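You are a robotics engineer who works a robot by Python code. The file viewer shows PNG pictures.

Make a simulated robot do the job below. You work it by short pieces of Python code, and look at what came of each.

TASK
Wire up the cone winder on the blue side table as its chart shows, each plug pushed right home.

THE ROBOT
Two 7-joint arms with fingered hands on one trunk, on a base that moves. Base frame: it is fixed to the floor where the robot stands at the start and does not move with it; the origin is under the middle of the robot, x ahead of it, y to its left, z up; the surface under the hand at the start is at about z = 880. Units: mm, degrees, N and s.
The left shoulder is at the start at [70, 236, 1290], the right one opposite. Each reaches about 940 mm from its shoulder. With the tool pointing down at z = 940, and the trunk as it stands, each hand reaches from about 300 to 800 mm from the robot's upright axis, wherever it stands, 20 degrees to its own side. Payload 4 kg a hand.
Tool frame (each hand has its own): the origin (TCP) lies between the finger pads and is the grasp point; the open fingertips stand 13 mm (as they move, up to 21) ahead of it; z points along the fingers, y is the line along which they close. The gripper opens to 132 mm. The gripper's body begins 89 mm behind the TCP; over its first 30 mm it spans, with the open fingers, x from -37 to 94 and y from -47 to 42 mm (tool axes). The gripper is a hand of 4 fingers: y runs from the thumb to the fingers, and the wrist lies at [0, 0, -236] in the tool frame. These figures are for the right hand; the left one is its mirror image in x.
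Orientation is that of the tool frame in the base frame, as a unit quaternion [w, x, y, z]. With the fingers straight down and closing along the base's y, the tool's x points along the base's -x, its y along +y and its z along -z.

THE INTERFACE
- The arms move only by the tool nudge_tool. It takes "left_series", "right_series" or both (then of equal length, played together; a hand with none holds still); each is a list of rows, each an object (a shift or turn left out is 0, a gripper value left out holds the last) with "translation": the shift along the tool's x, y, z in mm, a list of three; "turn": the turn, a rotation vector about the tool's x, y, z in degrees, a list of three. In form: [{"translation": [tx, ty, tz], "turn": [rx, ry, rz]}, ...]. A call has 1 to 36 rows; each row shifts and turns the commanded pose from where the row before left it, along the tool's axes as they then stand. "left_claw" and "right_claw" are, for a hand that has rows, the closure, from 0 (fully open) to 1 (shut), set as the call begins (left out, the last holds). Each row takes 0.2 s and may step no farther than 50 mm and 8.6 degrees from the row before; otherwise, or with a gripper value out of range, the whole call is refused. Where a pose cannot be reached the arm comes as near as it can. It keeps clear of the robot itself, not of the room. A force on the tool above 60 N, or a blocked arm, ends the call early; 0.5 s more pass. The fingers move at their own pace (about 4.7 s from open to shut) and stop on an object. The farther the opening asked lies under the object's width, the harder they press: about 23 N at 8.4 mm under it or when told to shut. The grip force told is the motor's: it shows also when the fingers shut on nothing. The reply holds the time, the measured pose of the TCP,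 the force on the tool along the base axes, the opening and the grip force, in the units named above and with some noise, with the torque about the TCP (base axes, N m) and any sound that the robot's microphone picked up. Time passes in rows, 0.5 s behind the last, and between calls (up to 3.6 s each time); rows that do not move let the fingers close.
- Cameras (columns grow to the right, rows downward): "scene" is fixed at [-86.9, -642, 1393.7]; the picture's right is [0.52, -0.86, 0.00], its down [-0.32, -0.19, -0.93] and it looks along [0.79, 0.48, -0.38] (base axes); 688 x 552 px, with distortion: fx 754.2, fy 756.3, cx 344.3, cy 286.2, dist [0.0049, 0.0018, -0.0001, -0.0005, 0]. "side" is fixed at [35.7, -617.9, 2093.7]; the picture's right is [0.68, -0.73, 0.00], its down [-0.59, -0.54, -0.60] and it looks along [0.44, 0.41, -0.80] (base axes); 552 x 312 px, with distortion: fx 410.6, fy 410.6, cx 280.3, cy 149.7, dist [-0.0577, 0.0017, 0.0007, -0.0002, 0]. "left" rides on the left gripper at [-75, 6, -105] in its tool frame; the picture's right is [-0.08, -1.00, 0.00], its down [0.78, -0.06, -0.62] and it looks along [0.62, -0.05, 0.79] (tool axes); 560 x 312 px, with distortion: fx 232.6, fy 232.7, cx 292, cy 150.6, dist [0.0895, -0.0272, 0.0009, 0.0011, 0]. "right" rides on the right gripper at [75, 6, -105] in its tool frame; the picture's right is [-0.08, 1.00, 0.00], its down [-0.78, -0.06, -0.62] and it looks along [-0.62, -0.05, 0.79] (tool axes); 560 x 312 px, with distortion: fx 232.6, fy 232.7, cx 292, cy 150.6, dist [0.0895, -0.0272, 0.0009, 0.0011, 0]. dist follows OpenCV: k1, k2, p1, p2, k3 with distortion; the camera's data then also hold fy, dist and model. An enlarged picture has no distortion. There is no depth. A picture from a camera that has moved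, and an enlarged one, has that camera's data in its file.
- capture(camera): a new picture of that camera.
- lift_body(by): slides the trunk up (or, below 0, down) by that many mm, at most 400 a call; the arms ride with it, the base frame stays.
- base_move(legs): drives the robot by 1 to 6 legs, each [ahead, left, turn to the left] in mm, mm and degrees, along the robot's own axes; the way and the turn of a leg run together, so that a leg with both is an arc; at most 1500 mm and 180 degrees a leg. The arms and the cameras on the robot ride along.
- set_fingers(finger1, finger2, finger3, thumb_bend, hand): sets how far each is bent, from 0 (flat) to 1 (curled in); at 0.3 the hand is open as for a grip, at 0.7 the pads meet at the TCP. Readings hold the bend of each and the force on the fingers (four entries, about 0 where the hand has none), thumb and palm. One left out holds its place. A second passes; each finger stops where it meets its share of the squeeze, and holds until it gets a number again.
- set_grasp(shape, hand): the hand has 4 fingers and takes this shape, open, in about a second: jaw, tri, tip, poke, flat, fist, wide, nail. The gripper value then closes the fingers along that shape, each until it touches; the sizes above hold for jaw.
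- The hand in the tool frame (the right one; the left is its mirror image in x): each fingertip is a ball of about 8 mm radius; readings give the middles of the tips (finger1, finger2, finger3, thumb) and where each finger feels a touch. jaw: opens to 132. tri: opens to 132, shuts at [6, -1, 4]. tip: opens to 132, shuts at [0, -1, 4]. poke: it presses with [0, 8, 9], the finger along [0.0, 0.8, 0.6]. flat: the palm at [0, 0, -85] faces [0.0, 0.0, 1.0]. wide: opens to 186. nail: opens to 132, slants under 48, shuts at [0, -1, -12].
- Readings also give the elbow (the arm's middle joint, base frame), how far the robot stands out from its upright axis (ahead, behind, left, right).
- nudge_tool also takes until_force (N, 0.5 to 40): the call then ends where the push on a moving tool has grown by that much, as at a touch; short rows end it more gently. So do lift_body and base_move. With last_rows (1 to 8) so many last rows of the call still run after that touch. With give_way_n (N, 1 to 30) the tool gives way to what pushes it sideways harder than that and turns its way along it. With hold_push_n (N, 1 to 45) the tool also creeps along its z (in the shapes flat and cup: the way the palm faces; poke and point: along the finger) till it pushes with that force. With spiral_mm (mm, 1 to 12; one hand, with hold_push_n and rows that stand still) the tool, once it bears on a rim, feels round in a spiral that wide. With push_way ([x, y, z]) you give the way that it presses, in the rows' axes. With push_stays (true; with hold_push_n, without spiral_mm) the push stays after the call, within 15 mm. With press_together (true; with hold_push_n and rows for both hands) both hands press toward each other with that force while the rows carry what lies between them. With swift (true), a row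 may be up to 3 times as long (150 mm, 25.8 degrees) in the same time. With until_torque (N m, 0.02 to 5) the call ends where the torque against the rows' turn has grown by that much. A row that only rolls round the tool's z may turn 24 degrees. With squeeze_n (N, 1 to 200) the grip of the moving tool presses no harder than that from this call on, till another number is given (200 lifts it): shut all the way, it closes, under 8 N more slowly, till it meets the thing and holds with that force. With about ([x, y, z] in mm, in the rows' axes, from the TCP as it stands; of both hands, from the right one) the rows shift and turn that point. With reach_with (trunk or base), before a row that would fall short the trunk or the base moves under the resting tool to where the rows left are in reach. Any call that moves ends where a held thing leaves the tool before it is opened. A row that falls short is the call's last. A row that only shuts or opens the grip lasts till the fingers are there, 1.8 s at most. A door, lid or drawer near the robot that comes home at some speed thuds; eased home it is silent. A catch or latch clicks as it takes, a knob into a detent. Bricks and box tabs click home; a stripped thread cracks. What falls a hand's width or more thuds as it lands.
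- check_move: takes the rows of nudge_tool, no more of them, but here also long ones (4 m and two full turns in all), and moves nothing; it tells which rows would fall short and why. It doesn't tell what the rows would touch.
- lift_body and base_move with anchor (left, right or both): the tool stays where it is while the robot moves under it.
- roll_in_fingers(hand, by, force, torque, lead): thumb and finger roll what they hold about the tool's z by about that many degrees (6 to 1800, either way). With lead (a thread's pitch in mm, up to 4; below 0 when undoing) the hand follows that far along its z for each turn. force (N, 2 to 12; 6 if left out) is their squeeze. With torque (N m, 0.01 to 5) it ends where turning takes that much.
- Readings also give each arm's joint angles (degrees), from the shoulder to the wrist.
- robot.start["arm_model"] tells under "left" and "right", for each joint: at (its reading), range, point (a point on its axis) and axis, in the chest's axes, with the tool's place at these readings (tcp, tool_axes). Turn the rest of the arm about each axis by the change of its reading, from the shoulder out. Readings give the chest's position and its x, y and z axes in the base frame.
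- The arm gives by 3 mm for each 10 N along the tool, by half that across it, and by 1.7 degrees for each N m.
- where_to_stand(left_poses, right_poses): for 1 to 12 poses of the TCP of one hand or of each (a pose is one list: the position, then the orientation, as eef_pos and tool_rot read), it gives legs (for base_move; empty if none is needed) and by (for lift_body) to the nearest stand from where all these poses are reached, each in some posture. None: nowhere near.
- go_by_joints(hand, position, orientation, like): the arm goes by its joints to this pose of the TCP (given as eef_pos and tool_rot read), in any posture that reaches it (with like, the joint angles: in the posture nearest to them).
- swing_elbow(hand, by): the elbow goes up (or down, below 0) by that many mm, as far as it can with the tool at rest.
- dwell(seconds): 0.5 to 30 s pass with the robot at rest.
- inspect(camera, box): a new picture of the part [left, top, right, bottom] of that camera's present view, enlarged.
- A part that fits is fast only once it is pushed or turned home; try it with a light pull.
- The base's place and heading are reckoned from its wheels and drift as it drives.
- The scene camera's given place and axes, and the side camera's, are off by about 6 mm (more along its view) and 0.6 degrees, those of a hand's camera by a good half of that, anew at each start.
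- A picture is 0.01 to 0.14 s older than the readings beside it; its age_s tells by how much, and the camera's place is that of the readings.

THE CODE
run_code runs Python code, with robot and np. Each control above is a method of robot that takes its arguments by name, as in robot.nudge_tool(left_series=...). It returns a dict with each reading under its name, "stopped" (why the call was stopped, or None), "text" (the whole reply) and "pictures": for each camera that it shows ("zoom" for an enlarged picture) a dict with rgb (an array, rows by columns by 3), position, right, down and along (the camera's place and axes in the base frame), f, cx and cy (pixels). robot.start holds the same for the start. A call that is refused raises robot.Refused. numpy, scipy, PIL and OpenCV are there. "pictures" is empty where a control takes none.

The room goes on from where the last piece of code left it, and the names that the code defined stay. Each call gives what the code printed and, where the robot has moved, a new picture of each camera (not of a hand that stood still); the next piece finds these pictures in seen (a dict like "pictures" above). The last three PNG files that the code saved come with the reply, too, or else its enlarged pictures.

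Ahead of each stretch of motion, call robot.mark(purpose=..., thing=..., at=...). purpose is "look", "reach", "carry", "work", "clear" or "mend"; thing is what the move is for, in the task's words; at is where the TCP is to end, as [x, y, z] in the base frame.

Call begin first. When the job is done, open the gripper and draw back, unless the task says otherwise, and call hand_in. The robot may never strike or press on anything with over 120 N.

Request:
begin()

```text
The code runs in /workdir/runs/start0.
t: 0.0
left_eef_pos: [585.9, 88.7, 1234.8]
left_tool_rot: [0.0, 0.0, 1.0, 0.001]
left_ft_force: [0.3, -0.5, 0.4]
left_moment: [-0.01, -0.01, 0.01]
left_width: 131.4
left_finger_force: 0.0
left_shape: jaw
left_bend: [0.3, 0.3, 0.3, 0.3]
left_finger forces: [0.0, 0.0, 0.0, 0.1, 0.0, 0.0]
left_fingertips: [[-23.1, 74.2, 4.7], [-0.2, 74.6, 4.6], [23.1, 73.8, 4.3], [0.5, -76.2, 4.1]]
left_joint angles: [140.7, 4.6, -134.0, 76.1, -68.2, 57.4, -117.7]
left_elbow: [308.0, 241.2, 1546.6]
right_eef_pos: [513.8, -407.2, 1136.4]
right_tool_rot: [-0.001, 0.0, 1.0, 0.001]
right_ft_force: [0.8, 0.3, -0.4]
right_moment: [0.02, 0.04, 0.01]
right_width: 131.8
right_finger_force: 0.0
right_shape: jaw
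right_bend: [0.3, 0.3, 0.3, 0.3]
right_finger forces: [0.0, 0.1, 0.1, 0.0, 0.0, 0.0]
right_fingertips: [[23.4, 75.1, 5.0], [0.0, 74.6, 4.7], [-23.4, 73.5, 6.0], [0.8, -74.1, 3.5]]
right_joint angles: [-29.8, 136.0, 25.6, 99.4, -69.1, 35.8, 38.6]
right_elbow: [224.9, -465.4, 1504.3]
trunk travel left (down, up): [-769.0, 171.0]
robot x, y, heading: [-0.4, -3.7, 0.0]
stands out: [685.0, 288.0, 318.0, 552.0]
chest position: [4.7, -1.1, 1286.9]
chest axes: [[1.0, 0.0, -0.0036], [0.0, 1.0, 0.0013], [0.0036, -0.0013, 1.0]]
at 0 s; pictures: scene, right, left, side
```

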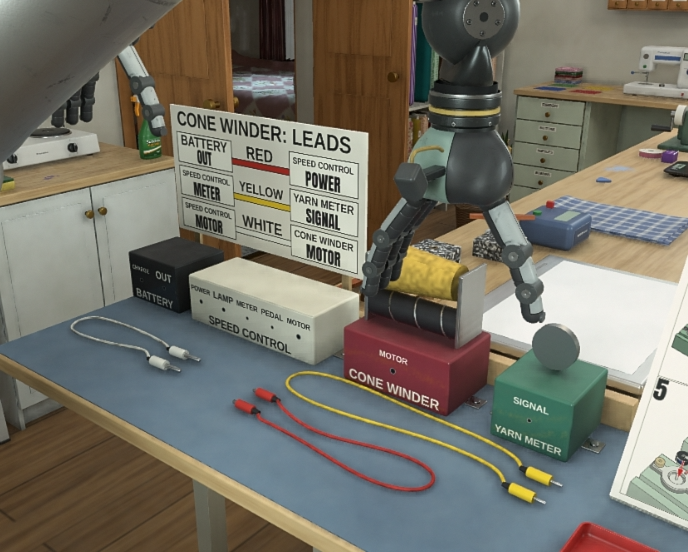

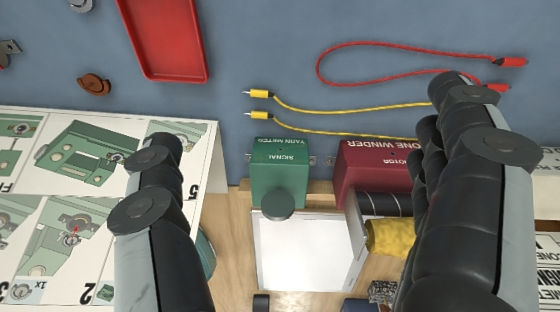

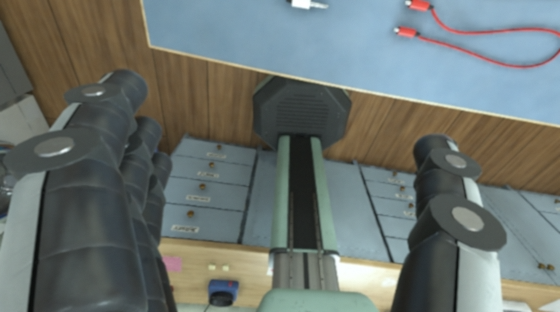

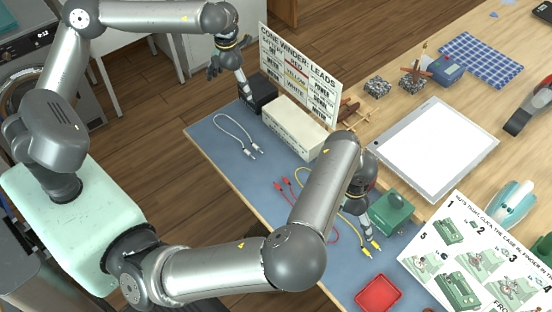

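```python
import cv2, json
from PIL import Image
print(robot.start.keys())
print(robot.start['arm_model'])
for k,p in robot.start['pictures'].items():
    print(k,{a:b for a,b in p.items() if a!='rgb'})
z1=robot.inspect(camera='scene',box=[160,90,380,290])
z2=robot.inspect(camera='scene',box=[120,230,330,380])
z3=robot.inspect(camera='scene',box=[330,310,620,520])
print({a:b for a,b in z1['pictures']['zoom'].items() if a!='rgb'}, z1['pictures']['zoom']['rgb'].shape)
```

```text
dict_keys(['stopped', 'text', 't', 'left_eef_pos', 'left_tool_rot', 'left_ft_force', 'left_moment', 'left_width', 'left_finger_force', 'left_shape', 'left_bend', 'left_finger forces', 'left_fingertips', 'left_joint angles', 'left_elbow', 'right_eef_pos', 'right_tool_rot', 'right_ft_force', 'right_moment', 'right_width', 'right_finger_force', 'right_shape', 'right_bend', 'right_finger forces', 'right_fingertips', 'right_joint angles', 'right_elbow', 'trunk travel left (down, up)', 'robot x, y, heading', 'stands out', 'chest position', 'chest axes', 'pictures', 'arm_model'])
{'left': {'at': [140.66, 4.64, -134.02, 76.06, -68.19, 57.37, -117.75], 'range': [[-66.0, 170.0], [-23.0, 147.0], [-147.0, 147.0], [2.0, 144.0], [-84.0, 84.0], [-115.0, 115.0], [-172.0, 172.0]], 'point': [[65.4, 163.9, 0.3], [65.4, 237.1, 0.2], [131.0, 245.7, 80.8], [302.0, 243.0, 256.4], [515.8, 61.5, 228.4], [574.6, 92.2, 186.4], [574.9, 92.1, 131.4]], 'axis': [[0.0, -1.0, 0.0013], [-0.7757, 0.0008, 0.6311], [-0.629, -0.0818, -0.7731], [0.5223, 0.6921, -0.4983], [-0.4718, -0.2522, -0.8449], [-0.4654, 0.8851, -0.0042], [-0.0064, 0.0014, 1.0]], 'slides': [False, False, False, False, False, False, False], 'tcp': [576.1, 91.8, -50.0], 'tool_axes': [[-1.0, 0.0001, -0.0064], [0.0002, 1.0, -0.0014], [0.0064, -0.0014, -1.0]]}, 'right':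 {'at': [-29.75, 136.05, 25.57, 99.38, -69.13, 35.78, 38.58], 'range': [[-66.0, 170.0], [-23.0, 147.0], [-147.0, 147.0], [2.0, 144.0], [-84.0, 84.0], [-115.0, 115.0], [-172.0, 172.0]], 'point': [[65.4, -160.6, 0.7], [65.4, -233.9, 0.8], [102.4, -306.1, 66.2], [218.0, -465.0, 212.9], [475.3, -367.4, 151.6], [504.3, -403.3, 88.2], [504.6, -403.4, 33.2]], 'axis': [[0.0, -1.0, 0.0013], [-0.8699, 0.0006, 0.4932], [0.3551, -0.6933, 0.6272], [-0.0667, 0.6504, 0.7567], [0.5023, -0.6334, 0.5887], [0.7818, 0.6235, 0.0038], [0.006, -0.0015, -1.0]], 'slides': [False, False, False, False, False, False, False], 'tcp': [505.7, -403.7, -148.1], 'tool_axes': [[-1.0, 0.0001, -0.006], [0.0001, 1.0, -0.0015], [0.006, -0.0015, -1.0]]}}
scene {'position': array([ -86.9, -642. , 1393.7]), 'right': array([ 0.5161, -0.8566,  0.    ]), 'down': array([-0.3219, -0.1939, -0.9267]), 'along': array([ 0.7938,  0.4782, -0.3758]), 'f': 754.2, 'cx': 344.3, 'cy': 286.2, 'fy': 756.3, 'dist': array([ 0.0049,  0.0018, -0.0001, -0.0005,  0.    ]), 'model': 'radial', 'age_s': 0.037}
right {'position': array([ 439.1, -400.6, 1241.3]), 'right': array([ 7.77e-02,  9.97e-01, -9.00e-04]), 'down': array([ 0.785 , -0.0606,  0.6166]), 'along': array([ 0.6147, -0.0486, -0.7873]), 'f': 232.6, 'cx': 292.0, 'cy': 150.6, 'fy': 232.7, 'dist': array([ 0.0895, -0.0272,  0.0009,  0.0011,  0.    ]), 'model': 'radial', 'age_s': 0.035}
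left {'position': array([ 657.5,   94.9, 1340.1]), 'right': array([ 0.0772, -0.997 , -0.0037]), 'down': array([-0.7836, -0.063 ,  0.618 ]), 'along': array([-0.6164, -0.0448, -0.7861]), 'f': 232.6, 'cx': 292.0, 'cy': 150.6, 'fy': 232.7, 'dist': array([ 0.0895, -0.0272,  0.0009,  0.0011,  0.    ]), 'model': 'radial', 'age_s': 0.04}
side {'position': array([  35.7, -617.9, 2093.7]), 'right': array([ 0.6794, -0.7338,  0.    ]), 'down': array([-0.5865, -0.5431, -0.6009]), 'along': array([ 0.4409,  0.4082, -0.7993]), 'f': 410.6, 'cx': 280.3, 'cy': 149.7, 'fy': 410.6, 'dist': array([-0.0577,  0.0017,  0.0007, -0.0002,  0.    ]), 'model': 'radial', 'age_s': 0.027}
{'position': array([ -86.9, -642. , 1393.7]), 'right': array([ 0.5161, -0.8566,  0.    ]), 'down': array([-0.3219, -0.1939, -0.9267]), 'along': array([ 0.7938,  0.4782, -0.3758]), 'f': 2071.9, 'cx': 547.8, 'cy': 537.2, 'age_s': 0.037} (548, 688, 3)
at 0 s; pictures: 002_zoom.png, 003_zoom.png, 004_zoom.png
```

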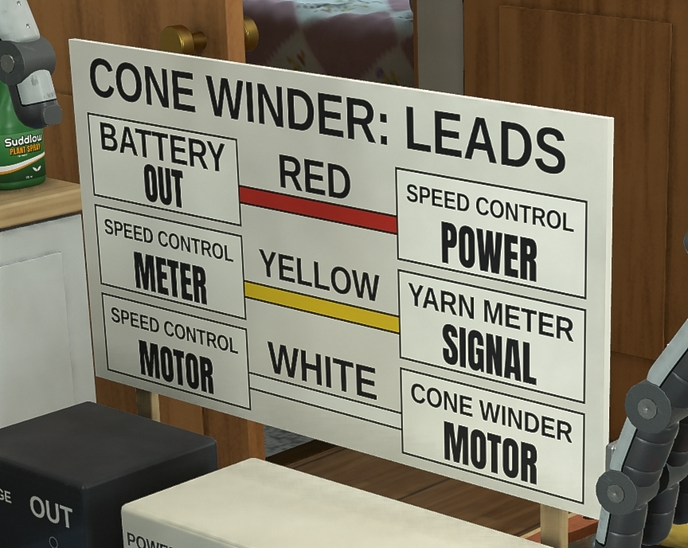

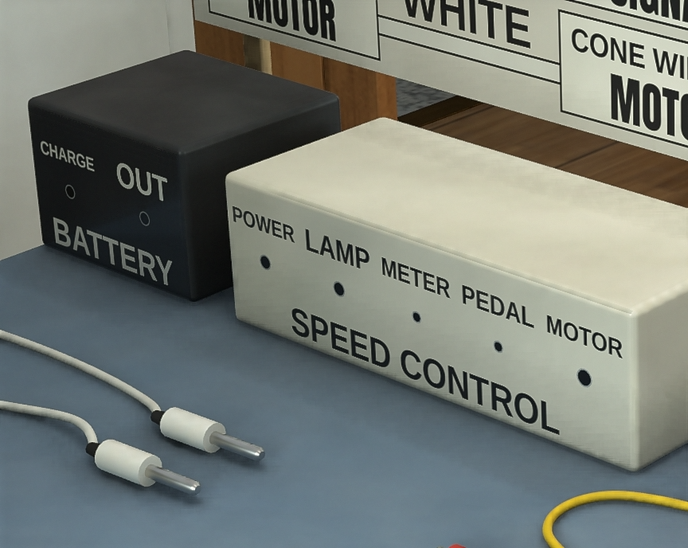

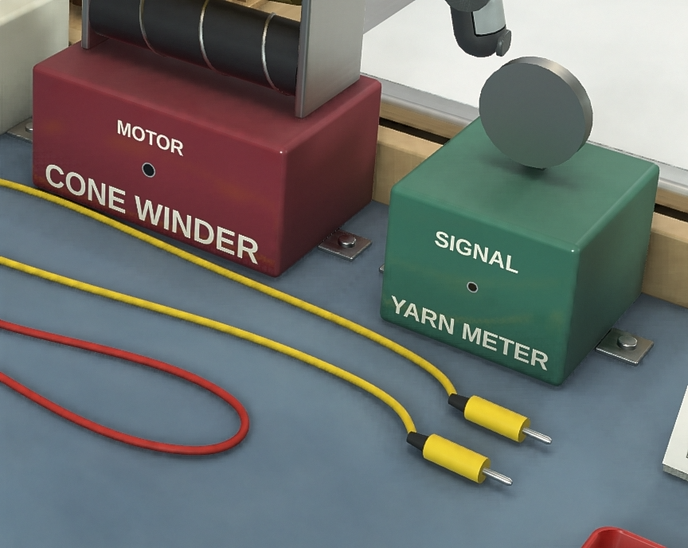

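```python
from scipy.spatial.transform import Rotation as Rot
def ray(p,u,v):
    fx=p['f']; fy=p.get('fy',fx)
    K=np.array([[fx,0,p['cx']],[0,fy,p['cy']],[0,0,1.]])
    d=p.get('dist',None)
    if d is None: x,y=(u-p['cx'])/fx,(v-p['cy'])/fy
    else: x,y=cv2.undistortPoints(np.array([[[u,v]]],float),K,np.array(d,float))[0,0]
    r=x*np.array(p['right'])+y*np.array(p['down'])+np.array(p['along'])
    return np.array(p['position'],float), r/np.linalg.norm(r)
def onz(p,u,v,z):
    o,r=ray(p,u,v); return o+r*(z-o[2])/r[2]
def onplane(p,u,v,p0,n):
    o,r=ray(p,u,v); return o+r*np.dot(np.array(p0)-o,n)/np.dot(r,n)
def proj(p,X):
    d=np.array(X,float)-np.array(p['position'])
    c=np.array([d@p['right'],d@p['down'],d@p['along']])
    fx=p['f']; fy=p.get('fy',fx)
    K=np.array([[fx,0,p['cx']],[0,fy,p['cy']],[0,0,1.]])
    dist=np.array(p.get('dist',np.zeros(5)),float)
    return cv2.projectPoints(c[None],np.zeros(3),np.zeros(3),K,dist)[0][0,0]
def tri(*rays):
    A=np.zeros((3,3));b=np.zeros(3)
    for o,r in rays:
        M=np.eye(3)-np.outer(r,r);A+=M;b+=M@o
    X=np.linalg.solve(A,b)
    return X,[float(np.linalg.norm(np.cross(X-o,r))) for o,r in rays]
def zoom(cam,box): return robot.inspect(camera=cam,box=[int(b) for b in box])['pictures']['zoom']
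np.set_printoptions(precision=1,suppress=True)
S0=robot.start['pictures']
Z1,Z2,Z3=[z['pictures']['zoom'] for z in (z1,z2,z3)]
Z4=zoom('scene',[210,360,324,452])
Z5=zoom('side',[200,80,340,170])
Z6=zoom('right',[230,70,420,200])
```

```text
at 0 s; pictures: 005_zoom.png, 006_zoom.png, 007_zoom.png
```

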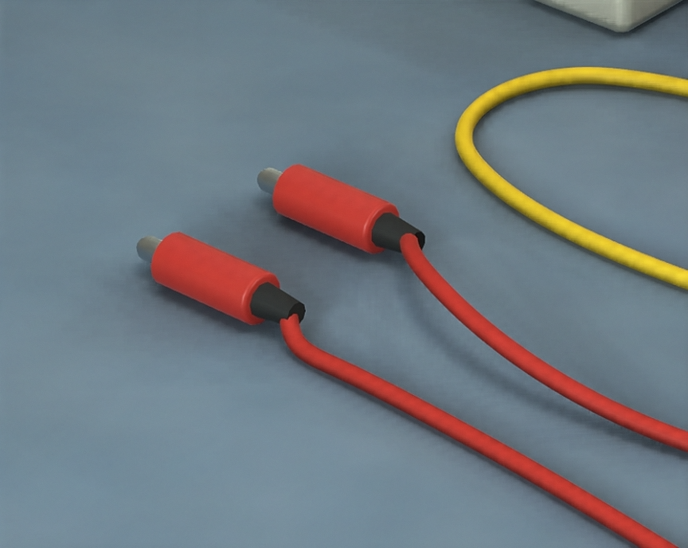

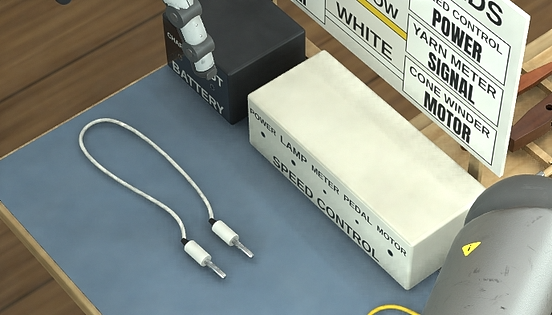

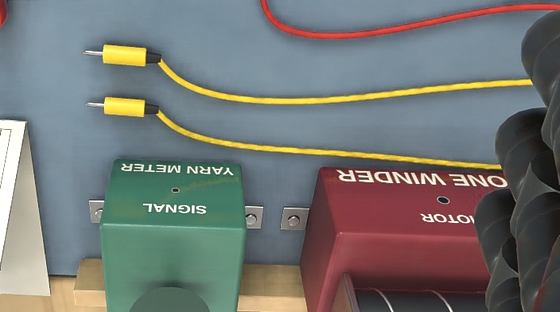

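```python
Z7=zoom('left',[270,0,450,100])
Z8=zoom('right',[440,35,560,102])
Z9=zoom('side',[230,130,320,200])
```

```text
at 0 s; pictures: 008_zoom.png, 009_zoom.png, 010_zoom.png
```

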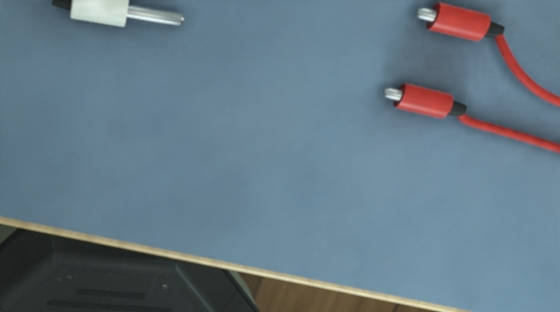

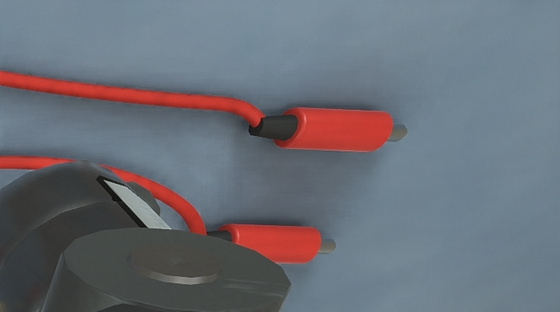

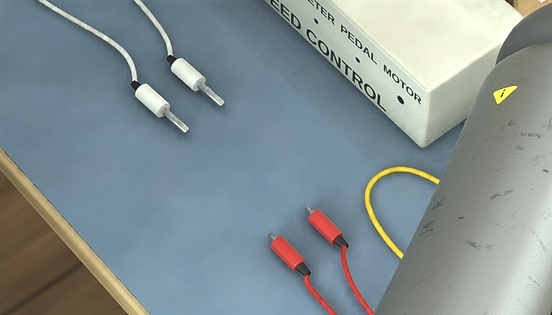

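```python
Z10=zoom('side',[335,185,435,265])
Z11=zoom('scene',[470,410,584,515])
Z12=zoom('scene',[120,285,234,380])
```

```text
at 0 s; pictures: 011_zoom.png, 012_zoom.png, 013_zoom.png
```

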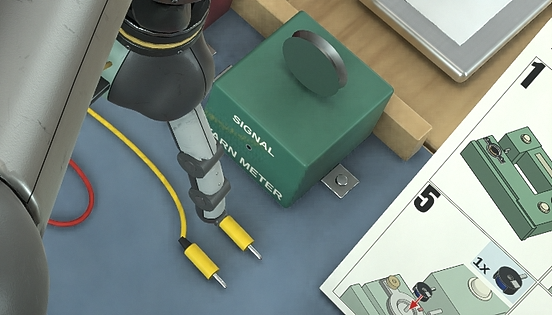

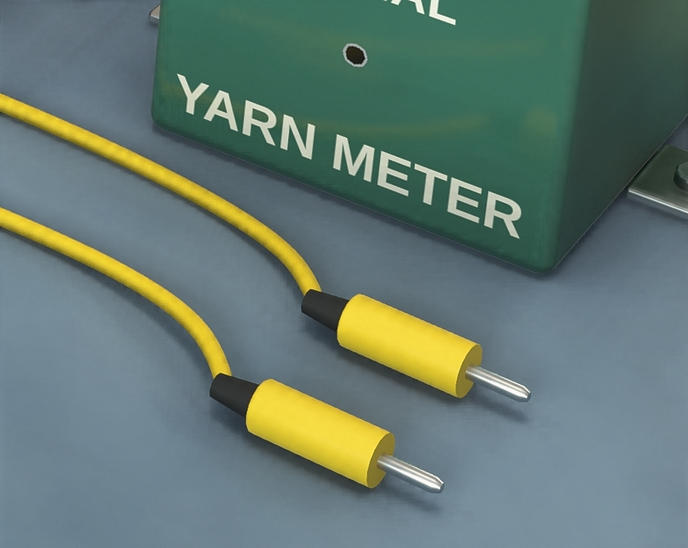

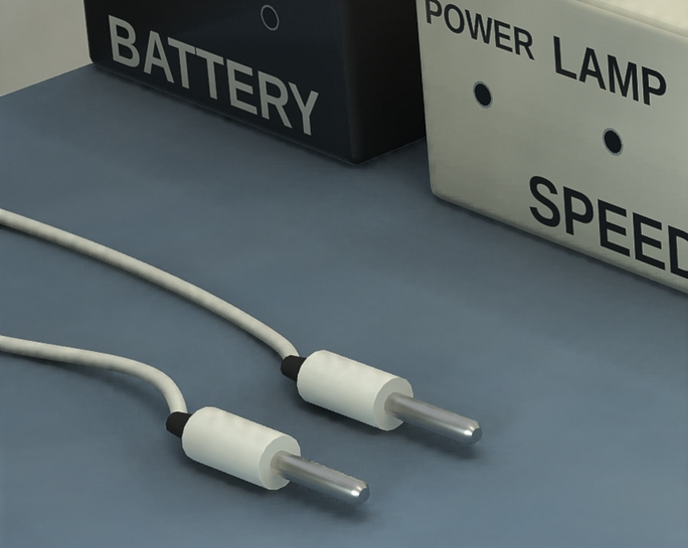

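```python
from scipy.optimize import least_squares
camof={id(Z1):'scene',id(Z2):'scene',id(Z3):'scene',id(Z4):'scene',id(Z5):'side',id(Z6):'right',id(Z7):'left',id(Z8):'right',id(Z9):'side',id(Z10):'side',id(Z11):'scene',id(Z12):'scene'}
OBS={
'yA_tip':[(Z11,443,488),(Z10,227,287),(Z6,83,53)],
'yB_tip':[(Z11,530,396),(Z10,261,259),(Z6,86,104)],
'yA_boot':[(Z11,215,387),(Z10,181,238),(Z6,160,58)],
'yB_boot':[(Z11,306,303),(Z6,158,109)],
'SIGNAL':[(Z11,355,55),(Z10,249,146),(Z6,175.5,190)],
'WMOTOR':[(Z3,149,170),(Z6,443,200)],
'wA_tip':[(Z12,364,492),(Z9,187,130),(Z7,184,19)],
'wB_tip':[(Z12,477,434),(Z9,223,103)],
'wA_boot':[(Z12,172,422),(Z9,134,83)],
'wB_boot':[(Z12,286,365),(Z9,170,57)],
'rA_tip':[(Z4,142,245),(Z9,269,234),(Z7,385,93),(Z8,404,132)],
'rB_tip':[(Z4,263,177),(Z9,306,208),(Z7,418,13),(Z8,333,246)],
'rA_boot':[(Z4,299,311),(Z9,308,273),(Z7,466,110),(Z8,252,127)],
'rB_boot':[(Z4,419,240),(Z9,346,246),(Z7,503,31)],
'POWER':[(Z2,265,262),(Z5,263,134)],
'LAMP':[(Z2,339,289),(Z5,293,162)],
'METER':[(Z2,416.5,317),(Z9,316,21)],
'PEDAL':[(Z2,498,346.5),(Z9,358,60)],
'SMOTOR':[(Z2,584.5,377.5),(Z9,401.5,100)],
}
CAMS=['scene','side','right','left']
def corr(p,c):
    # c: 3 translation (cam axes), 3 rot deg (cam axes)
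    A=np.array([p['right'],p['down'],p['along']],float).T
    q=dict(p); q['position']=np.array(p['position'])+A@c[:3]
    B=A@Rot.from_rotvec(np.radians(c[3:])).as_matrix()
    q['right'],q['down'],q['along']=B.T
    return q
def bundle(OBS,extra=None,verbose=True):
    names=list(OBS)
    X0=[tri(*[ray(p,u,v) for p,u,v in OBS[n]])[0] for n in names]
    x0=np.concatenate([np.zeros(24),np.ravel(X0)])
    def res(x):
        r=[]
        C={c:x[6*i:6*i+6] for i,c in enumerate(CAMS)}
        for c in CAMS:
            s=1 if c in('scene','side') else .55
            r+=list(C[c]/(s*np.array([3.5,3.5,5,.35,.35,.35])))
        P={n:x[24+3*i:27+3*i] for i,n in enumerate(names)}
        for n in names:
            for p,u,v in OBS[n]:
                q=corr(p,C[camof[id(p)]])
                dist=np.linalg.norm(P[n]-q['position'])
                r+=list((proj(q,P[n])-[u,v])*dist/p['f']/0.6)
        if extra: r+=list(extra(P))
        return np.array(r)
    s=least_squares(res,x0)
    C={c:s.x[6*i:6*i+6] for i,c in enumerate(CAMS)}
    P={n:s.x[24+3*i:27+3*i] for i,n in enumerate(names)}
    sd=np.sqrt(np.diag(np.linalg.inv(s.jac.T@s.jac)))
    if verbose:
        print('cost',s.cost,len(s.fun)-len(s.x))
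        for c in CAMS: print(c,np.round(C[c],2).tolist())
        for i,n in enumerate(names): print(n,P[n],sd[24+3*i:27+3*i])
    return C,P
C,P=bundle(OBS)
```

```text
cost 13.236225315638038 43
scene [3.09, -2.2, -3.14, 0.4, 0.27, -0.09]
side [0.84, 0.23, 2.19, 0.09, -0.11, -0.29]
right [0.43, 0.12, -2.18, 0.03, -0.07, 0.08]
left [-0.51, -0.84, 2.3, 0.02, -0.11, -0.02]
yA_tip [ 589.2 -493.2  888.6] [2.1 1.9 2.9]
yB_tip [ 627.1 -499.6  889.2] [2.2 1.9 3. ]
yA_boot [ 597.2 -442.2  888.8] [2.1 1.8 2.9]
yB_boot [ 635.4 -448.7  889.1] [2.4 1.9 3. ]
SIGNAL [ 683.9 -440.3  922.9] [2.4 1.8 3. ]
WMOTOR [ 705.7 -248.4  925.5] [2.9 2.  3.2]
wA_tip [606.1  35.7 893.6] [1.9 1.9 3.1]
wB_tip [645.6  34.  892.5] [2.4 2.3 3.3]
wA_boot [609.1 101.1 894.1] [2.4 2.5 3.5]
wB_boot [648.  99. 894.] [2.5 2.5 3.5]
rA_tip [580.1 -79.3 892.2] [1.9 1.8 2.7]
rB_tip [617.7 -83.7 892. ] [1.9 1.8 2.8]
rA_boot [ 575.1 -126.3  892.1] [1.9 1.8 2.7]
rB_boot [ 613.2 -130.3  892. ] [1.9 1.8 2.7]
POWER [751.8 120.9 927.7] [2.8 2.7 3.6]
LAMP [745.8  70.1 927.1] [2.7 2.5 3.5]
METER [739.2  18.4 927. ] [2.6 2.3 3.3]
PEDAL [732.6 -33.2 926.8] [2.5 2.2 3.2]
SMOTOR [726.4 -84.7 926.6] [2.5 2.  3.1]
at 0 s; pictures: none, as the robot has not moved
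```

```python
Za=zoom('scene',[340,140,570,335])
Zb=zoom('scene',[470,240,584,332])
Zc=zoom('scene',[40,40,190,160])
```

```text
at 0 s; pictures: 014_zoom.png, 015_zoom.png, 016_zoom.png
```

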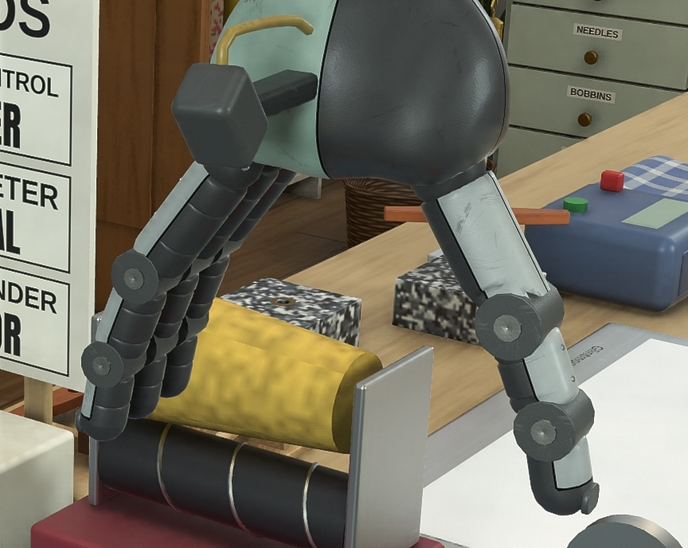

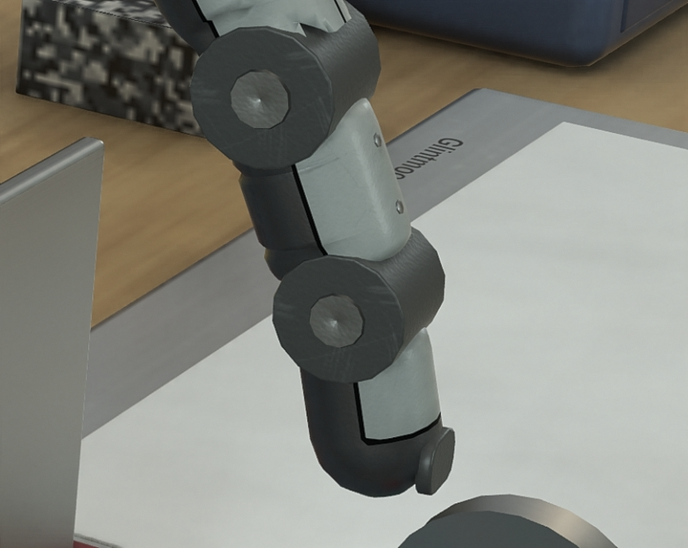

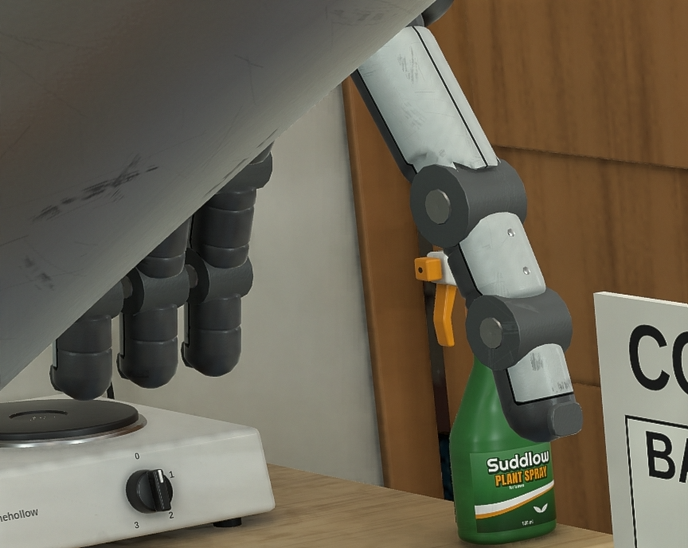

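```python
def hsvmask(p,kind):
    h=cv2.cvtColor(p['rgb'],cv2.COLOR_RGB2HSV).astype(int); r,g,b=[p['rgb'][...,i].astype(int) for i in range(3)]
    if kind=='y': return (r-b>45)&(g-b>30)
    if kind=='r': return (r-g>45)&(r-b>35)
    if kind=='w': return (r>125)&(r>=b-4)
def profile(p,tip,boot,kind,c):
    q=corr(p,c); a=(tip-boot)/np.linalg.norm(tip-boot)
    m=hsvmask(p,kind).astype(np.float32)
    out=[]
    L=np.linalg.norm(tip-boot)
    for s in (18,22,26):
        X=boot+a*s; w=np.cross(a,X-q['position']); w/=np.linalg.norm(w)
        ts=np.arange(-12,12,.05); uv=np.array([proj(q,X+w*t) for t in ts],np.float32)
        val=cv2.remap(m,uv[None,:,0].copy(),uv[None,:,1].copy(),cv2.INTER_LINEAR)[0]
        ii=np.where(val>.5)[0]; out.append((round(ts[ii[0]],2),round(ts[ii[-1]],2)))
    return round(L,1),out
print(profile(Z11,P['yA_tip'],P['yA_boot'],'y',C['scene']))
print(profile(Z4,P['rA_tip'],P['rA_boot'],'r',C['scene']))
print(profile(Z12,P['wA_tip'],P['wA_boot'],'w',C['scene']))
def along(p,u,v,tip,boot):
    q=corr(p,C['scene']); a=(tip-boot)/np.linalg.norm(tip-boot)
    X,_=tri(ray(q,u,v),(boot,a)); return (X-boot)@a
print('y front',along(Z11,381,460,P['yA_tip'],P['yA_boot']),'rear',along(Z11,260,407,P['yA_tip'],P['yA_boot']))
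print('w front',along(Z12,280,463,P['wA_tip'],P['wA_boot']),'rear',along(Z12,202,433,P['wA_tip'],P['wA_boot']))
print('r front',along(Z4,168,257,P['rA_tip'],P['rA_boot']),'rear',along(Z4,261,298,P['rA_tip'],P['rA_boot']))
ang=np.radians(-7.0); U=np.array([np.cos(ang),np.sin(ang),0]); V=np.array([-np.sin(ang),np.cos(ang),0]); ZZ=np.array([0,0,1.])
def uvz(X): return np.array([X@U,X@V,X[2]])
def xyz(u,v,z): return U*u+V*v+ZZ*z
for n in P: print(n,uvz(P[n]))
q2=corr(Z2,C['scene']);q3=corr(Z3,C['scene'])
for n,q,u,v in [('OUT',q2,144.5,218.5),('CHARGE',q2,70,191.5),('batBR',q2,193,301),('batTR',q2,181,153),('batBL',q2,46,245),('batTL',q2,29,101),('spTL',q2,227,176),('spBL',q2,236,319),('spTR',q2,637,312),('spBR',q2,636,472),('wTL',q3,33,68),('wTR',q3,285,153),('wBR',q3,276,277),('yTL',q3,389,192),('yTR',q3,578,251),('yBR',q3,559,386),('yBL',q3,381,317)]:
    print(n,uvz(onplane(q,u,v,U*731.5,U)))
print('plate',uvz(onz(q3,298,117,960)),uvz(onz(q3,84,49,960)))
```

```text
(np.float64(51.6), [(np.float64(-6.0), np.float64(6.05)), (np.float64(-6.05), np.float64(6.05)), (np.float64(-6.05), np.float64(5.9))])
(np.float64(47.3), [(np.float64(-5.4), np.float64(6.45)), (np.float64(-5.35), np.float64(6.35)), (np.float64(-5.45), np.float64(6.4))])
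(np.float64(65.4), [(np.float64(-4.75), np.float64(7.0)), (np.float64(-4.85), np.float64(7.0)), (np.float64(-5.0), np.float64(6.8))])
y front 37.66167569063189 rear 10.196027089590489
w front 37.486285201896095 rear 10.061032020035556
r front 38.80194562395805 rear 11.001391833948503
yA_tip [ 644.9 -417.7  888.6]
yB_tip [ 683.3 -419.4  889.2]
yA_boot [ 646.6 -366.1  888.8]
yB_boot [ 685.3 -367.9  889.1]
SIGNAL [ 732.5 -353.7  922.9]
WMOTOR [ 730.7 -160.5  925.5]
wA_tip [597.2 109.3 893.6]
wB_tip [636.6 112.4 892.5]
wA_boot [592.2 174.5 894.1]
wB_boot [631.1 177.3 894. ]
rA_tip [585.4  -8.  892.2]
rB_tip [623.3  -7.8 892. ]
rA_boot [586.2 -55.3 892.1]
rB_boot [624.5 -54.6 892. ]
POWER [731.5 211.6 927.7]
LAMP [731.7 160.5 927.1]
METER [731.4 108.4 927. ]
PEDAL [731.2  56.3 926.8]
SMOTOR [731.3   4.4 926.6]
OUT [731.5 301.3 928.3]
CHARGE [731.5 360.8 928.8]
batBR [731.5 268.5 891.4]
batTR [731.5 268.1 971.5]
batBL [731.5 386.5 892. ]
batTL [731.5 387.7 973. ]
spTL [731.5 234.7 967.2]
spBL [731.5 236.3 890.4]
spTR [731.5 -25.9 966.5]
spBR [731.5 -24.2 889. ]
wTL [731.5 -78.4 964.1]
wTR [ 731.5 -245.1  963.1]
wBR [ 731.5 -244.3  888. ]
yTL [ 731.5 -305.5  960.5]
yTR [ 731.5 -404.1  962.5]
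yBR [ 731.5 -403.6  886.7]
yBL [ 731.5 -307.1  887.7]
plate [ 778.1 -226.2  960. ] [778.6 -80.2 960. ]
at 0 s; pictures: none, as the robot has not moved
```

```python
SOCK=['SIGNAL','WMOTOR','POWER','LAMP','METER','PEDAL','SMOTOR']
def extra(P):
    zs=np.array([P[n][2] for n in SOCK]); zp=np.array([P[n][2] for n in P if n not in SOCK])
    return list((zs-zs.mean())/.3)+list((zp-zp.mean())/.4)
C,P=bundle(OBS,extra)
for n in P: print(n,uvz(P[n]))
q2=corr(Z2,C['scene'])
AM=robot.start['arm_model']
def fk(hand,q,full=False):
    m=AM[hand]; R=np.eye(3); t=np.zeros(3); pts=[]
    for i in range(7):
        ax=np.array(m['axis'][i]); ax/=np.linalg.norm(ax); p=np.array(m['point'][i])
        pts.append(R@p+t)
        Ri=Rot.from_rotvec(ax*np.radians(q[i]-m['at'][i])).as_matrix()
        t=R@(p-Ri@p)+t; R=R@Ri
    out=(R@np.array(m['tcp'])+t, R@np.array(m['tool_axes']).T)
    return out+(pts,) if full else out
def ik(hand,pos,R,chest,q0):
    m=AM[hand]; lo,hi=np.array(m['range']).T; mid=(lo+hi)/2; hw=(hi-lo)/2
    def f(q):
        p,Rq=fk(hand,q)
        return np.r_[p+chest-pos,np.degrees(Rot.from_matrix(Rq.T@R).as_rotvec())*4,.6*((q-mid)/hw)**3]
    s=least_squares(f,np.clip(q0,lo+1,hi-1),bounds=(lo,hi))
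    return s.x,np.linalg.norm(s.fun[:6])
def grot(hand,a,tilt,roll=0):
    a=np.array(a,float); a/=np.linalg.norm(a); th=np.radians(tilt)
    z=-ZZ*np.cos(th)+a*np.sin(th); x=a*np.cos(th)+ZZ*np.sin(th)
    if hand=='right': x=-x
    R=np.array([x,np.cross(z,x),z]).T
    return Rot.from_rotvec(a*np.radians(roll)*(1 if hand=='right' else -1)).as_matrix()@R
for base in ([130,0],[130,-120],[130,-220]):
    ch=np.array([4.7+base[0],base[1],1287.]); print(base)
    ql=np.array(AM['left']['at']); qr=np.array(AM['right']['at'])
    for n,h,p,R in [('wB','left',xyz(633,157,895),grot('left',-V,20)),('SM','left',xyz(700,4,925),grot('left',U,20,20)),('WM','left',xyz(715,-160,925),grot('left',U,20,20)),('yB','left',xyz(684,-388,895),grot('left',-V,20)),('SIG','left',xyz(715,-353,925),grot('left',U,20,20)),('MET','left',xyz(715,108,925),grot('left',U,20,20)),
                 ('rA','right',xyz(586,-35,895),grot('right',V,20)),('OUT','right',xyz(715,301,925),grot('right',U,20,20))]:
        q,e=ik(h,p,R,ch,ql if h=='left' else qr)
        if h=='left': ql=q
        else: qr=q
        print(' ',n,q,round(e,1),'elbow',fk(h,q,True)[2][3]+ch)
```

```text
cost 15.58576511888786 62
scene [2.65, -3.42, -2.55, 0.27, 0.28, -0.38]
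side [0.91, 0.49, 3.0, 0.05, -0.11, -0.36]
right [-0.09, -0.24, -2.22, 0.02, -0.15, -0.0]
left [-0.78, -0.99, 1.95, 0.04, -0.15, 0.01]
yA_tip [ 588.1 -494.1  890.3] [2.  1.8 2.5]
yB_tip [ 626.3 -500.3  890.4] [2.1 1.9 2.5]
yA_boot [ 596.  -443.2  890.3] [1.9 1.7 2.5]
yB_boot [ 634.3 -449.6  890.4] [2.1 1.8 2.5]
SIGNAL [ 682.4 -441.1  924.5] [2.2 1.8 2.7]
WMOTOR [ 705.8 -248.9  924.5] [2.3 1.7 2.7]
wA_tip [606.3  35.8 890.5] [1.9 1.9 2.6]
wB_tip [645.4  33.7 890.3] [2.1 2.1 2.5]
wA_boot [609.7 101.8 890.4] [2.1 2.2 2.5]
wB_boot [648.6  99.8 890.4] [2.2 2.2 2.5]
rA_tip [580.  -79.6 890.4] [1.9 1.7 2.5]
rB_tip [617.7 -84.  890.3] [1.9 1.7 2.5]
rA_boot [ 575.  -126.8  890.4] [1.9 1.7 2.5]
rB_boot [ 613.2 -130.8  890.4] [1.9 1.7 2.5]
POWER [752.3 121.6 924.5] [2.5 2.4 2.7]
LAMP [745.9  70.3 924.5] [2.4 2.3 2.7]
METER [739.3  18.6 924.5] [2.4 2.1 2.7]
PEDAL [732.8 -33.  924.5] [2.3 2.  2.7]
SMOTOR [726.6 -84.7 924.5] [2.3 1.9 2.7]
yA_tip [ 644.  -418.7  890.3]
yB_tip [ 682.6 -420.3  890.4]
yA_boot [ 645.6 -367.2  890.3]
yB_boot [ 684.4 -369.   890.4]
SIGNAL [ 731.1 -354.7  924.5]
WMOTOR [ 730.9 -161.   924.5]
wA_tip [597.4 109.4 890.5]
wB_tip [636.5 112.1 890.3]
wA_boot [592.7 175.3 890.4]
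wB_boot [631.6 178.1 890.4]
rA_tip [585.4  -8.4 890.4]
rB_tip [623.3  -8.1 890.3]
rA_boot [586.2 -55.7 890.4]
rB_boot [624.6 -55.  890.4]
POWER [731.8 212.4 924.5]
LAMP [731.7 160.7 924.5]
METER [731.6 108.6 924.5]
PEDAL [731.4  56.5 924.5]
SMOTOR [731.5   4.5 924.5]
[130, 0]
  wB [  88.3   34.3 -105.4   97.4  -57.5    7.9  -33.5] 0.0 elbow [ 503.7  408.  1270.9]
  SM [ 84.4  16.2 -98.   94.3 -55.1 -17.9  69.1] 0.0 elbow [ 540.5  303.9 1250.9]
  WM [ 79.9 -10.8 -92.3  66.1 -59.2 -19.9  66.6] 0.0 elbow [ 530.3  141.3 1228.8]
  yB [ 67.9 -23.  -87.3  51.  -46.1 -12.5 -34.9] 116.8 elbow [ 486.    72.3 1174.2]
  SIG [ 62.5 -23.  -78.3  54.1 -42.4 -35.8  40.7] 76.9 elbow [ 476.4   72.9 1151.8]
  MET [ 83.   30.6 -95.7  97.7 -54.1 -14.   58.3] 0.0 elbow [ 512.5  386.7 1246.7]
  rA [-66.  147.   36.  120.1 -25.2   1.5  -5.7] 5.2 elbow [ 485.4 -407.5 1388.4]
  OUT [-66.  147.   51.9 117.7 -16.4  -9.1  85.2] 245.2 elbow [ 486.1 -402.3 1395.3]
[130, -120]
  wB [  88.9   49.  -106.1   98.1  -60.1   11.9  -47.1] 0.0 elbow [ 450.7  359.4 1274.3]
  SM [ 82.6  35.2 -95.8 104.8 -54.4 -16.2  60. ] 0.0 elbow [ 499.2  291.8 1246.3]
  WM [ 84.3   9.2 -97.9  89.4 -55.9 -18.4  71.5] 0.0 elbow [ 546.   141.7 1249.9]
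  yB [ 77.  -23.  -93.8  47.7 -57.4  -0.9 -28.1] 41.3 elbow [ 499.6  -47.6 1217.5]
  SIG [ 71.1 -23.  -79.1  50.6 -61.9 -32.2  54. ] 1.1 elbow [ 493.4  -47.1 1194.3]
  MET [ 80.5  47.4 -92.4 102.  -54.   -9.   46.5] 0.0 elbow [ 454.9  351.3 1244. ]
  rA [-66.  147.   42.4 124.7 -22.1  -1.8  -0.7] 80.8 elbow [ 485.9 -525.2 1391.1]
  OUT [-66.  147.   55.3 119.5 -14.4  -8.7  86.7] 339.4 elbow [ 486.  -521.3 1396.9]
[130, -220]
  wB [  90.3   57.8 -107.9   92.9  -62.9   16.9  -60.7] 0.0 elbow [ 410.5  295.2 1278.9]
  SM [ 79.7  49.9 -92.2 108.  -54.3 -11.6  49. ] 0.0 elbow [ 443.8  262.5 1242.5]
  WM [ 84.   25.3 -97.6 101.1 -54.7 -18.   66.4] 0.0 elbow [ 525.5  137.1 1250.1]
  yB [  84.6  -16.7 -103.3   56.1  -58.9   10.   -21.3] 0.0 elbow [ 522.  -112.2 1250.9]
  SIG [ 82.4  -5.2 -95.9  78.2 -58.6 -20.5  74.1] 0.0 elbow [ 539.9  -45.5 1239.9]
  MET [ 78.5  58.7 -89.7 100.  -54.2  -2.2  35. ] 0.0 elbow [ 403.5  297.5 1246.4]
  rA [-66.  147.   46.7 126.7 -19.3  -2.6   2.2] 151.3 elbow [ 486.  -623.8 1392.9]
  OUT [-66.  147.   57.8 120.7 -13.1  -8.3  87.8] 421.6 elbow [ 485.9 -620.7 1398.1]
at 0 s; pictures: none, as the robot has not moved
```

```python
qs=corr(S0['scene'],C['scene'])
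print('edge',uvz(onz(qs,0,356,884)),uvz(onz(qs,350,540,884)))
print('board',uvz(onz(qs,610,495,884)))
TASK=[('wB',xyz(633,157,895),grot('left',-V,20)),('SM',xyz(715,4,925),grot('left',U,20,20)),('wA',xyz(594,157,895),grot('left',-V,20)),('WM',xyz(715,-160,925),grot('left',U,20,20)),
 ('rB',xyz(624,-35,895),grot('left',V,20)),('OUT',xyz(715,301,925),grot('left',U,20,20)),('rA',xyz(586,-35,895),grot('left',V,20)),('POW',xyz(715,212,925),grot('left',U,20,20)),
 ('yB',xyz(684,-388,895),grot('left',-V,20)),('SIG',xyz(715,-353,925),grot('left',U,20,20)),('MET',xyz(715,108,925),grot('left',U,20,20))]
for base in ([110,-40,-30],[120,-20,-35],[100,-60,-25],[90,-60,-30]):
    Rb=Rot.from_euler('z',base[2],degrees=True).as_matrix(); b=np.array([base[0],base[1],0]); ch=np.array([4.7,0,1287.]); print(base)
    ql=np.array(AM['left']['at'])
    for n,p,R in TASK:
        ql,e=ik('left',Rb.T@(p-b),Rb.T@R,ch,ql)
        print(' ',n,ql,round(e,1),'elbow',Rb@(fk('left',ql,True)[2][3]+ch)+b)
    pts=fk('right',AM['right']['at'],True); pp=[Rb@(x+ch)+b for x in pts[2]+[pts[0]]]
    print(' right arm',[np.round(x).tolist() for x in (pp[1],pp[3],pp[5],pp[7])])
    line=np.vstack([np.linspace(pp[i],pp[i+1],20) for i in range(7)])
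    for n,v in (('OUT',301),('POW',212),('SM',4),('WM',-160),('SIG',-354)):
        o=qs['position']; r=xyz(731,v,925)-o; r/=np.linalg.norm(r)
        print('  ',n,round(np.linalg.norm(np.cross(line-o,r),axis=1).min()),end='')
    print()
```

```text
edge [469.3 360.6 884. ] [ 475.9 -286.2  884. ]
board [ 709.1 -464.4  884. ]
[110, -40, -30]
  wB [ 51.1  86.7 -68.4 117.4 -60.    2.8 -38.9] 0.0 elbow [ 501.1  406.5 1265.2]
  SM [ 74.8  65.6 -87.8 118.4 -56.9 -24.2  70.6] 0.0 elbow [ 585.1  309.8 1243.5]
  wA [ -4.1  93.7 -19.2 125.2 -52.3   1.4 -35.4] 0.0 elbow [ 489.3  415.8 1296.5]
  WM [ 85.8  37.1 -99.4 104.1 -58.4 -25.5  87.5] 0.0 elbow [ 636.9  142.7 1261.3]
  rB [  95.1   18.7 -118.1   86.2  -84.    11.9  172. ] 39.5 elbow [ 624.4   35.3 1303.8]
  OUT [ 30.4 106.2 -62.1 111.  -29.1   7.3  38.6] 0.0 elbow [ 440.   437.5 1354.8]
  rA [  94.4   19.6 -116.9   89.9  -84.    13.2  172. ] 59.1 elbow [ 625.9   39.9 1300. ]
  POW [ 20.2  98.9 -44.9 117.8 -36.7  -4.1  46.8] 0.0 elbow [ 471.1  425.6 1324.4]
  yB [  84.6   -6.5 -103.7   42.9  -57.8   11.1  -13.4] 0.0 elbow [ 548.4 -100.  1248.8]
  SIG [ 83.2   4.9 -94.8  67.8 -60.7 -22.4  84.4] 0.0 elbow [ 588.1  -44.4 1244.6]
  MET [ 54.4  82.  -68.2 120.6 -52.7 -17.3  56.4] 0.0 elbow [ 519.6  389.7 1251.5]
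 right arm [[54.0, -278.0, 1288.0], [70.0, -554.0, 1500.0], [349.0, -644.0, 1375.0], [350.0, -645.0, 1139.0]]
   OUT 112   POW 122   SM 144   WM 160   SIG 112
[120, -20, -35]
  wB [  1.   98.1 -28.  123.1 -46.3   3.7 -33.3] 0.0 elbow [ 534.1  401.9 1321.5]
  SM [ 72.2  70.2 -85.8 122.5 -57.6 -26.7  74.5] 0.0 elbow [ 610.3  312.  1244.5]
  wA [ 13.5 101.  -44.1 130.  -42.6   0.2 -31.7] 0.0 elbow [ 520.8  410.3 1335.4]
  WM [  86.4   40.6 -100.4  107.3  -59.5  -27.3   92.2] 0.0 elbow [ 661.5  137.6 1264.8]
  rB [  94.9   22.7 -118.2   87.1  -84.    13.5  172. ] 51.6 elbow [ 647.    33.1 1301.9]
  OUT [ 35.7 112.6 -73.2 115.9 -23.2   5.7  40.8] 0.0 elbow [ 459.3  437.6 1377.7]
  rA [  94.    23.4 -116.8   90.6  -84.    14.6  172. ] 71.1 elbow [ 648.2   36.8 1297. ]
  POW [ 31.7 105.1 -61.5 122.7 -31.   -5.8  49.4] 0.0 elbow [ 492.8  426.7 1348.7]
  yB [  84.3   -0.7 -101.5   48.2  -58.2    7.3  -10.3] 0.0 elbow [ 575.6  -92.6 1247.9]
  SIG [ 84.4   8.6 -96.5  70.9 -61.2 -22.7  89.4] 0.0 elbow [ 609.1  -47.4 1250.7]
  MET [ 34.7  87.8 -51.2 125.2 -49.9 -19.1  59.8] 0.0 elbow [ 543.   395.8 1266.9]
 right arm [[43.0, -252.0, 1288.0], [36.0, -529.0, 1500.0], [306.0, -642.0, 1375.0], [307.0, -643.0, 1139.0]]
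   OUT 131   POW 139   SM 158   WM 170   SIG 100
[100, -60, -25]
  wB [ 70.4  80.3 -86.1 112.  -62.1   4.7 -42. ] 0.0 elbow [ 483.1  394.9 1259.1]
  SM [ 76.9  60.8 -89.4 114.  -56.1 -21.5  66.6] 0.0 elbow [ 559.3  305.  1243.1]
  wA [ 58.7  84.6 -75.9 119.7 -61.1   1.9 -39.7] 0.0 elbow [ 461.2  411.6 1260.8]
  WM [ 85.2  33.4 -98.5 100.5 -57.5 -23.6  82.7] 0.0 elbow [ 610.7  145.5 1257.9]
  rB [  95.3   14.8 -117.9   85.2  -84.    10.2  172. ] 26.7 elbow [ 600.5   36.5 1305.3]
  OUT [ 16.4  99.4 -42.2 105.2 -35.9   8.6  35.2] 0.0 elbow [ 421.   433.9 1328. ]
  rA [  94.8   15.8 -117.    89.1  -84.    11.6  172. ] 46.4 elbow [ 602.1   42.  1302.6]
  POW [ 33.8  88.5 -49.  111.8 -48.5  -4.5  40.8] 0.0 elbow [ 442.4  424.3 1271. ]
  yB [  85.6  -12.9 -109.4   37.5  -55.5   17.8  -14.3] 0.0 elbow [ 518.2 -110.7 1252.5]
  SIG [ 81.9   1.  -92.9  64.3 -60.4 -22.1  79. ] 0.0 elbow [ 565.2  -43.2 1238.1]
  MET [ 64.4  76.2 -76.8 115.5 -53.8 -15.   53.1] 0.0 elbow [ 498.1  380.1 1245.1]
 right arm [[65.0, -302.0, 1288.0], [105.0, -576.0, 1500.0], [391.0, -641.0, 1375.0], [392.0, -642.0, 1139.0]]
   OUT 95   POW 106   SM 131   WM 151   SIG 121
[90, -60, -30]
  wB [ 50.   87.4 -67.  112.9 -60.6   5.6 -43.1] 0.0 elbow [ 478.7  388.5 1267.6]
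  SM [ 72.6  68.3 -85.  116.  -56.  -21.5  65.7] 0.0 elbow [ 555.7  304.3 1242.9]
  wA [ -6.   97.4 -20.  121.4 -48.4   5.7 -38.2] 0.0 elbow [ 470.7  393.4 1317.6]
  WM [ 84.4  40.8 -97.5 103.6 -57.8 -24.5  82.9] 0.0 elbow [ 614.9  145.8 1256.5]
  rB [  95.5   22.7 -118.    88.5  -84.     9.2  172. ] 30.4 elbow [ 610.2   38.8 1305.2]
  OUT [ 28.  105.3 -59.8 105.5 -29.5  11.2  36.6] 0.0 elbow [ 425.7  415.2 1351.8]
  rA [  94.8   24.1 -116.7   92.7  -84.    10.3  172. ] 50.0 elbow [ 611.9   46.4 1301.5]
  POW [ 19.1  99.1 -44.1 113.2 -36.2  -0.2  44.1] 0.0 elbow [ 451.4  405.2 1326. ]
  yB [  84.7   -2.7 -103.1   45.5  -57.9   10.9  -14.9] 0.0 elbow [ 543.3 -102.2 1249.5]
  SIG [ 83.5   8.6 -95.2  70.  -59.9 -21.5  83. ] 0.0 elbow [ 579.1  -44.5 1246.3]
  MET [ 51.5  83.5 -65.2 116.9 -51.7 -13.9  52.4] 0.0 elbow [ 493.5  375.5 1255.1]
 right arm [[34.0, -298.0, 1288.0], [50.0, -574.0, 1500.0], [329.0, -664.0, 1375.0], [330.0, -665.0, 1139.0]]
   OUT 103   POW 112   SM 131   WM 145   SIG 126
at 0 s; pictures: none, as the robot has not moved
```

```python
def evalbase(base,task,hand='left',q0=None,h=1287.):
    Rb=Rot.from_euler('z',base[2],degrees=True).as_matrix(); b=np.array([base[0],base[1],0]); ch=np.array([4.7,0,h]); print(base)
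    ql=np.array(AM[hand]['at'] if q0 is None else q0)
    for n,p,R in task:
        ql,e=ik(hand,Rb.T@(p-b),Rb.T@R,ch,ql)
        print(' ',n,ql,round(e,1),'elbow',Rb@(fk(hand,ql,True)[2][3]+ch)+b)
    pts=fk('right',AM['right']['at'],True); pp=[Rb@(x+ch)+b for x in pts[2]+[pts[0]]]
    line=np.vstack([np.linspace(pp[i],pp[i+1],20) for i in range(7)]); print(' right tcp',pp[7])
    for n,v in (('OUT',301),('POW',212),('SM',4),('WM',-160),('SIG',-354)):
        o=qs['position']; r=xyz(731,v,925)-o; r/=np.linalg.norm(r)
        print('  ',n,round(np.linalg.norm(np.cross(line-o,r),axis=1).min()),end='')
    print()
for b in ([110,0,0],[110,-40,0],[100,-20,-7]): evalbase(b,TASK[:8])
RT=[('rB',xyz(624,-35,895),grot('right',V,20)),('POW',xyz(715,212,925),grot('right',U,20,20)),('rA',xyz(586,-35,895),grot('right',V,20)),('OUT',xyz(715,301,925),grot('right',U,20,20))]
evalbase([110,0,0],RT,'right',[85,30,100,100,55,0,0])
qd=corr(S0['side'],C['side'])
print('board BL',onz(qd,397,256,884)); 
print('board top-left',tri(ray(qd,457,189),ray(corr(S0['right'],C['right']),190,311)))
print('leg',onz(qs,212,500,700),onz(qs,212,550,500))
```

```text
[110, 0, 0]
  wB [  88.7   32.4 -105.9   92.6  -57.5   10.2  -35.7] 0.0 elbow [ 489.4  397.6 1272.3]
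  SM [ 83.7  14.3 -96.5  86.2 -54.9 -14.8  63.6] 0.0 elbow [ 522.1  292.6 1246.8]
  wA [  88.    36.7 -105.1  101.8  -57.6    6.   -32.1] 0.0 elbow [ 476.4  420.2 1269.3]
  WM [ 79.3 -11.8 -90.8  60.7 -58.9 -18.8  62. ] 0.0 elbow [ 508.   135.  1226.1]
  rB [  91.3  -23.  -113.8   56.9  -84.     7.9  162.1] 26.0 elbow [ 488.8   74.9 1283.1]
  OUT [ 80.9  50.2 -91.8  90.8 -53.9  -0.5  35.2] 0.0 elbow [ 423.3  483.9 1247.7]
  rA [  93.   -23.  -114.4   64.7  -84.     9.7  169.2] 18.3 elbow [ 488.9   75.  1291.7]
  POW [ 81.6  41.8 -93.1  94.2 -53.7  -6.8  45.2] 0.0 elbow [ 456.8  445.2 1245.3]
 right tcp [ 620.4 -403.7 1138.9]
   OUT 116   POW 136   SM 185   WM 157   SIG 166
[110, -40, 0]
  wB [  88.8   37.4 -106.1   93.7  -58.2   11.1  -39.6] 0.0 elbow [ 474.1  384.3 1273.4]
  SM [ 83.6  20.5 -96.4  90.7 -54.4 -14.5  61.8] 0.0 elbow [ 514.1  289.5 1247.5]
  wA [  88.    42.1 -105.1  102.8  -58.4    7.1  -36.5] 0.0 elbow [ 457.8  407.5 1270. ]
  WM [ 81.5  -4.7 -94.   70.5 -57.7 -17.4  66.1] 0.0 elbow [ 519.8  137.4 1235.5]
  rB [  93.2  -23.  -118.9   57.9  -84.    12.7  162. ] 6.3 elbow [ 489.5   36.  1290.7]
  OUT [ 80.6  53.8 -91.4  89.1 -54.2   2.4  30.8] 0.0 elbow [ 407.5  458.8 1249.4]
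  rA [  96.4  -23.  -120.5   67.9  -81.7   15.5  170.9] 0.0 elbow [ 489.    36.5 1307.2]
  POW [ 81.   46.5 -92.3  94.4 -53.8  -4.6  41.2] 0.0 elbow [ 438.6  427.6 1245.8]
 right tcp [ 620.4 -443.7 1138.9]
   OUT 92   POW 111   SM 158   WM 176   SIG 153
[100, -20, -7]
  wB [  87.6   45.3 -104.3   97.8  -58.7    8.5  -37.1] 0.0 elbow [ 489.5  398.2 1269.1]
  SM [ 83.5  27.  -96.1  93.8 -54.8 -16.4  64.9] 0.0 elbow [ 533.3  296.4 1248.3]
  wA [  86.4   49.6 -103.2  106.6  -58.9    4.6  -33.9] 0.0 elbow [ 473.9  419.6 1265. ]
  WM [ 82.5   1.3 -94.9  73.1 -57.5 -18.   70. ] 0.0 elbow [ 537.9  141.3 1240.6]
  rB [  96.2  -20.6 -125.9   59.3  -80.1   20.5  166.5] 0.0 elbow [ 494.6   23.3 1304.2]
  OUT [ 77.5  62.4 -88.   94.1 -54.2  -0.   33.2] 0.0 elbow [ 417.5  475.3 1247.7]
  rA [  94.8  -16.8 -118.7   68.3  -84.    13.8  172. ] 2.3 elbow [ 505.2   41.2 1300.7]
  POW [ 79.   54.4 -90.1  98.7 -54.   -7.   43.7] 0.0 elbow [ 452.7  441.7 1244.1]
 right tcp [ 557.4 -482.9 1138.9]
   OUT 107   POW 123   SM 165   WM 163   SIG 117
[110, 0, 0]
  rB [111.  -23.  147.  100.4  63.9   3.2  27.1] 29.7 elbow [ 494.  -113.8 1381.4]
  POW [ 78.5 -23.  147.    2.   53.8  42.2 172. ] 94.1 elbow [ 495.2 -114.1 1198.1]
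  rA [111.6 -23.  147.  108.   66.   -0.3  20.4] 40.4 elbow [ 493.1 -113.8 1384.3]
  OUT [ 77.2 -23.  147.    2.   53.4  30.5 172. ] 94.0 elbow [ 493.1 -114.1 1191. ]
 right tcp [ 620.4 -403.7 1138.9]
   OUT 116   POW 136   SM 185   WM 157   SIG 166
board BL [ 649.4 -544.2  884. ]
board top-left (array([ 814.2, -573.8, 1113.6]), [1.6914009561154262, 1.691400956115502])
leg [593.4 -19.  700. ] [684.6  72.6 500. ]
at 0 s; pictures: none, as the robot has not moved
```

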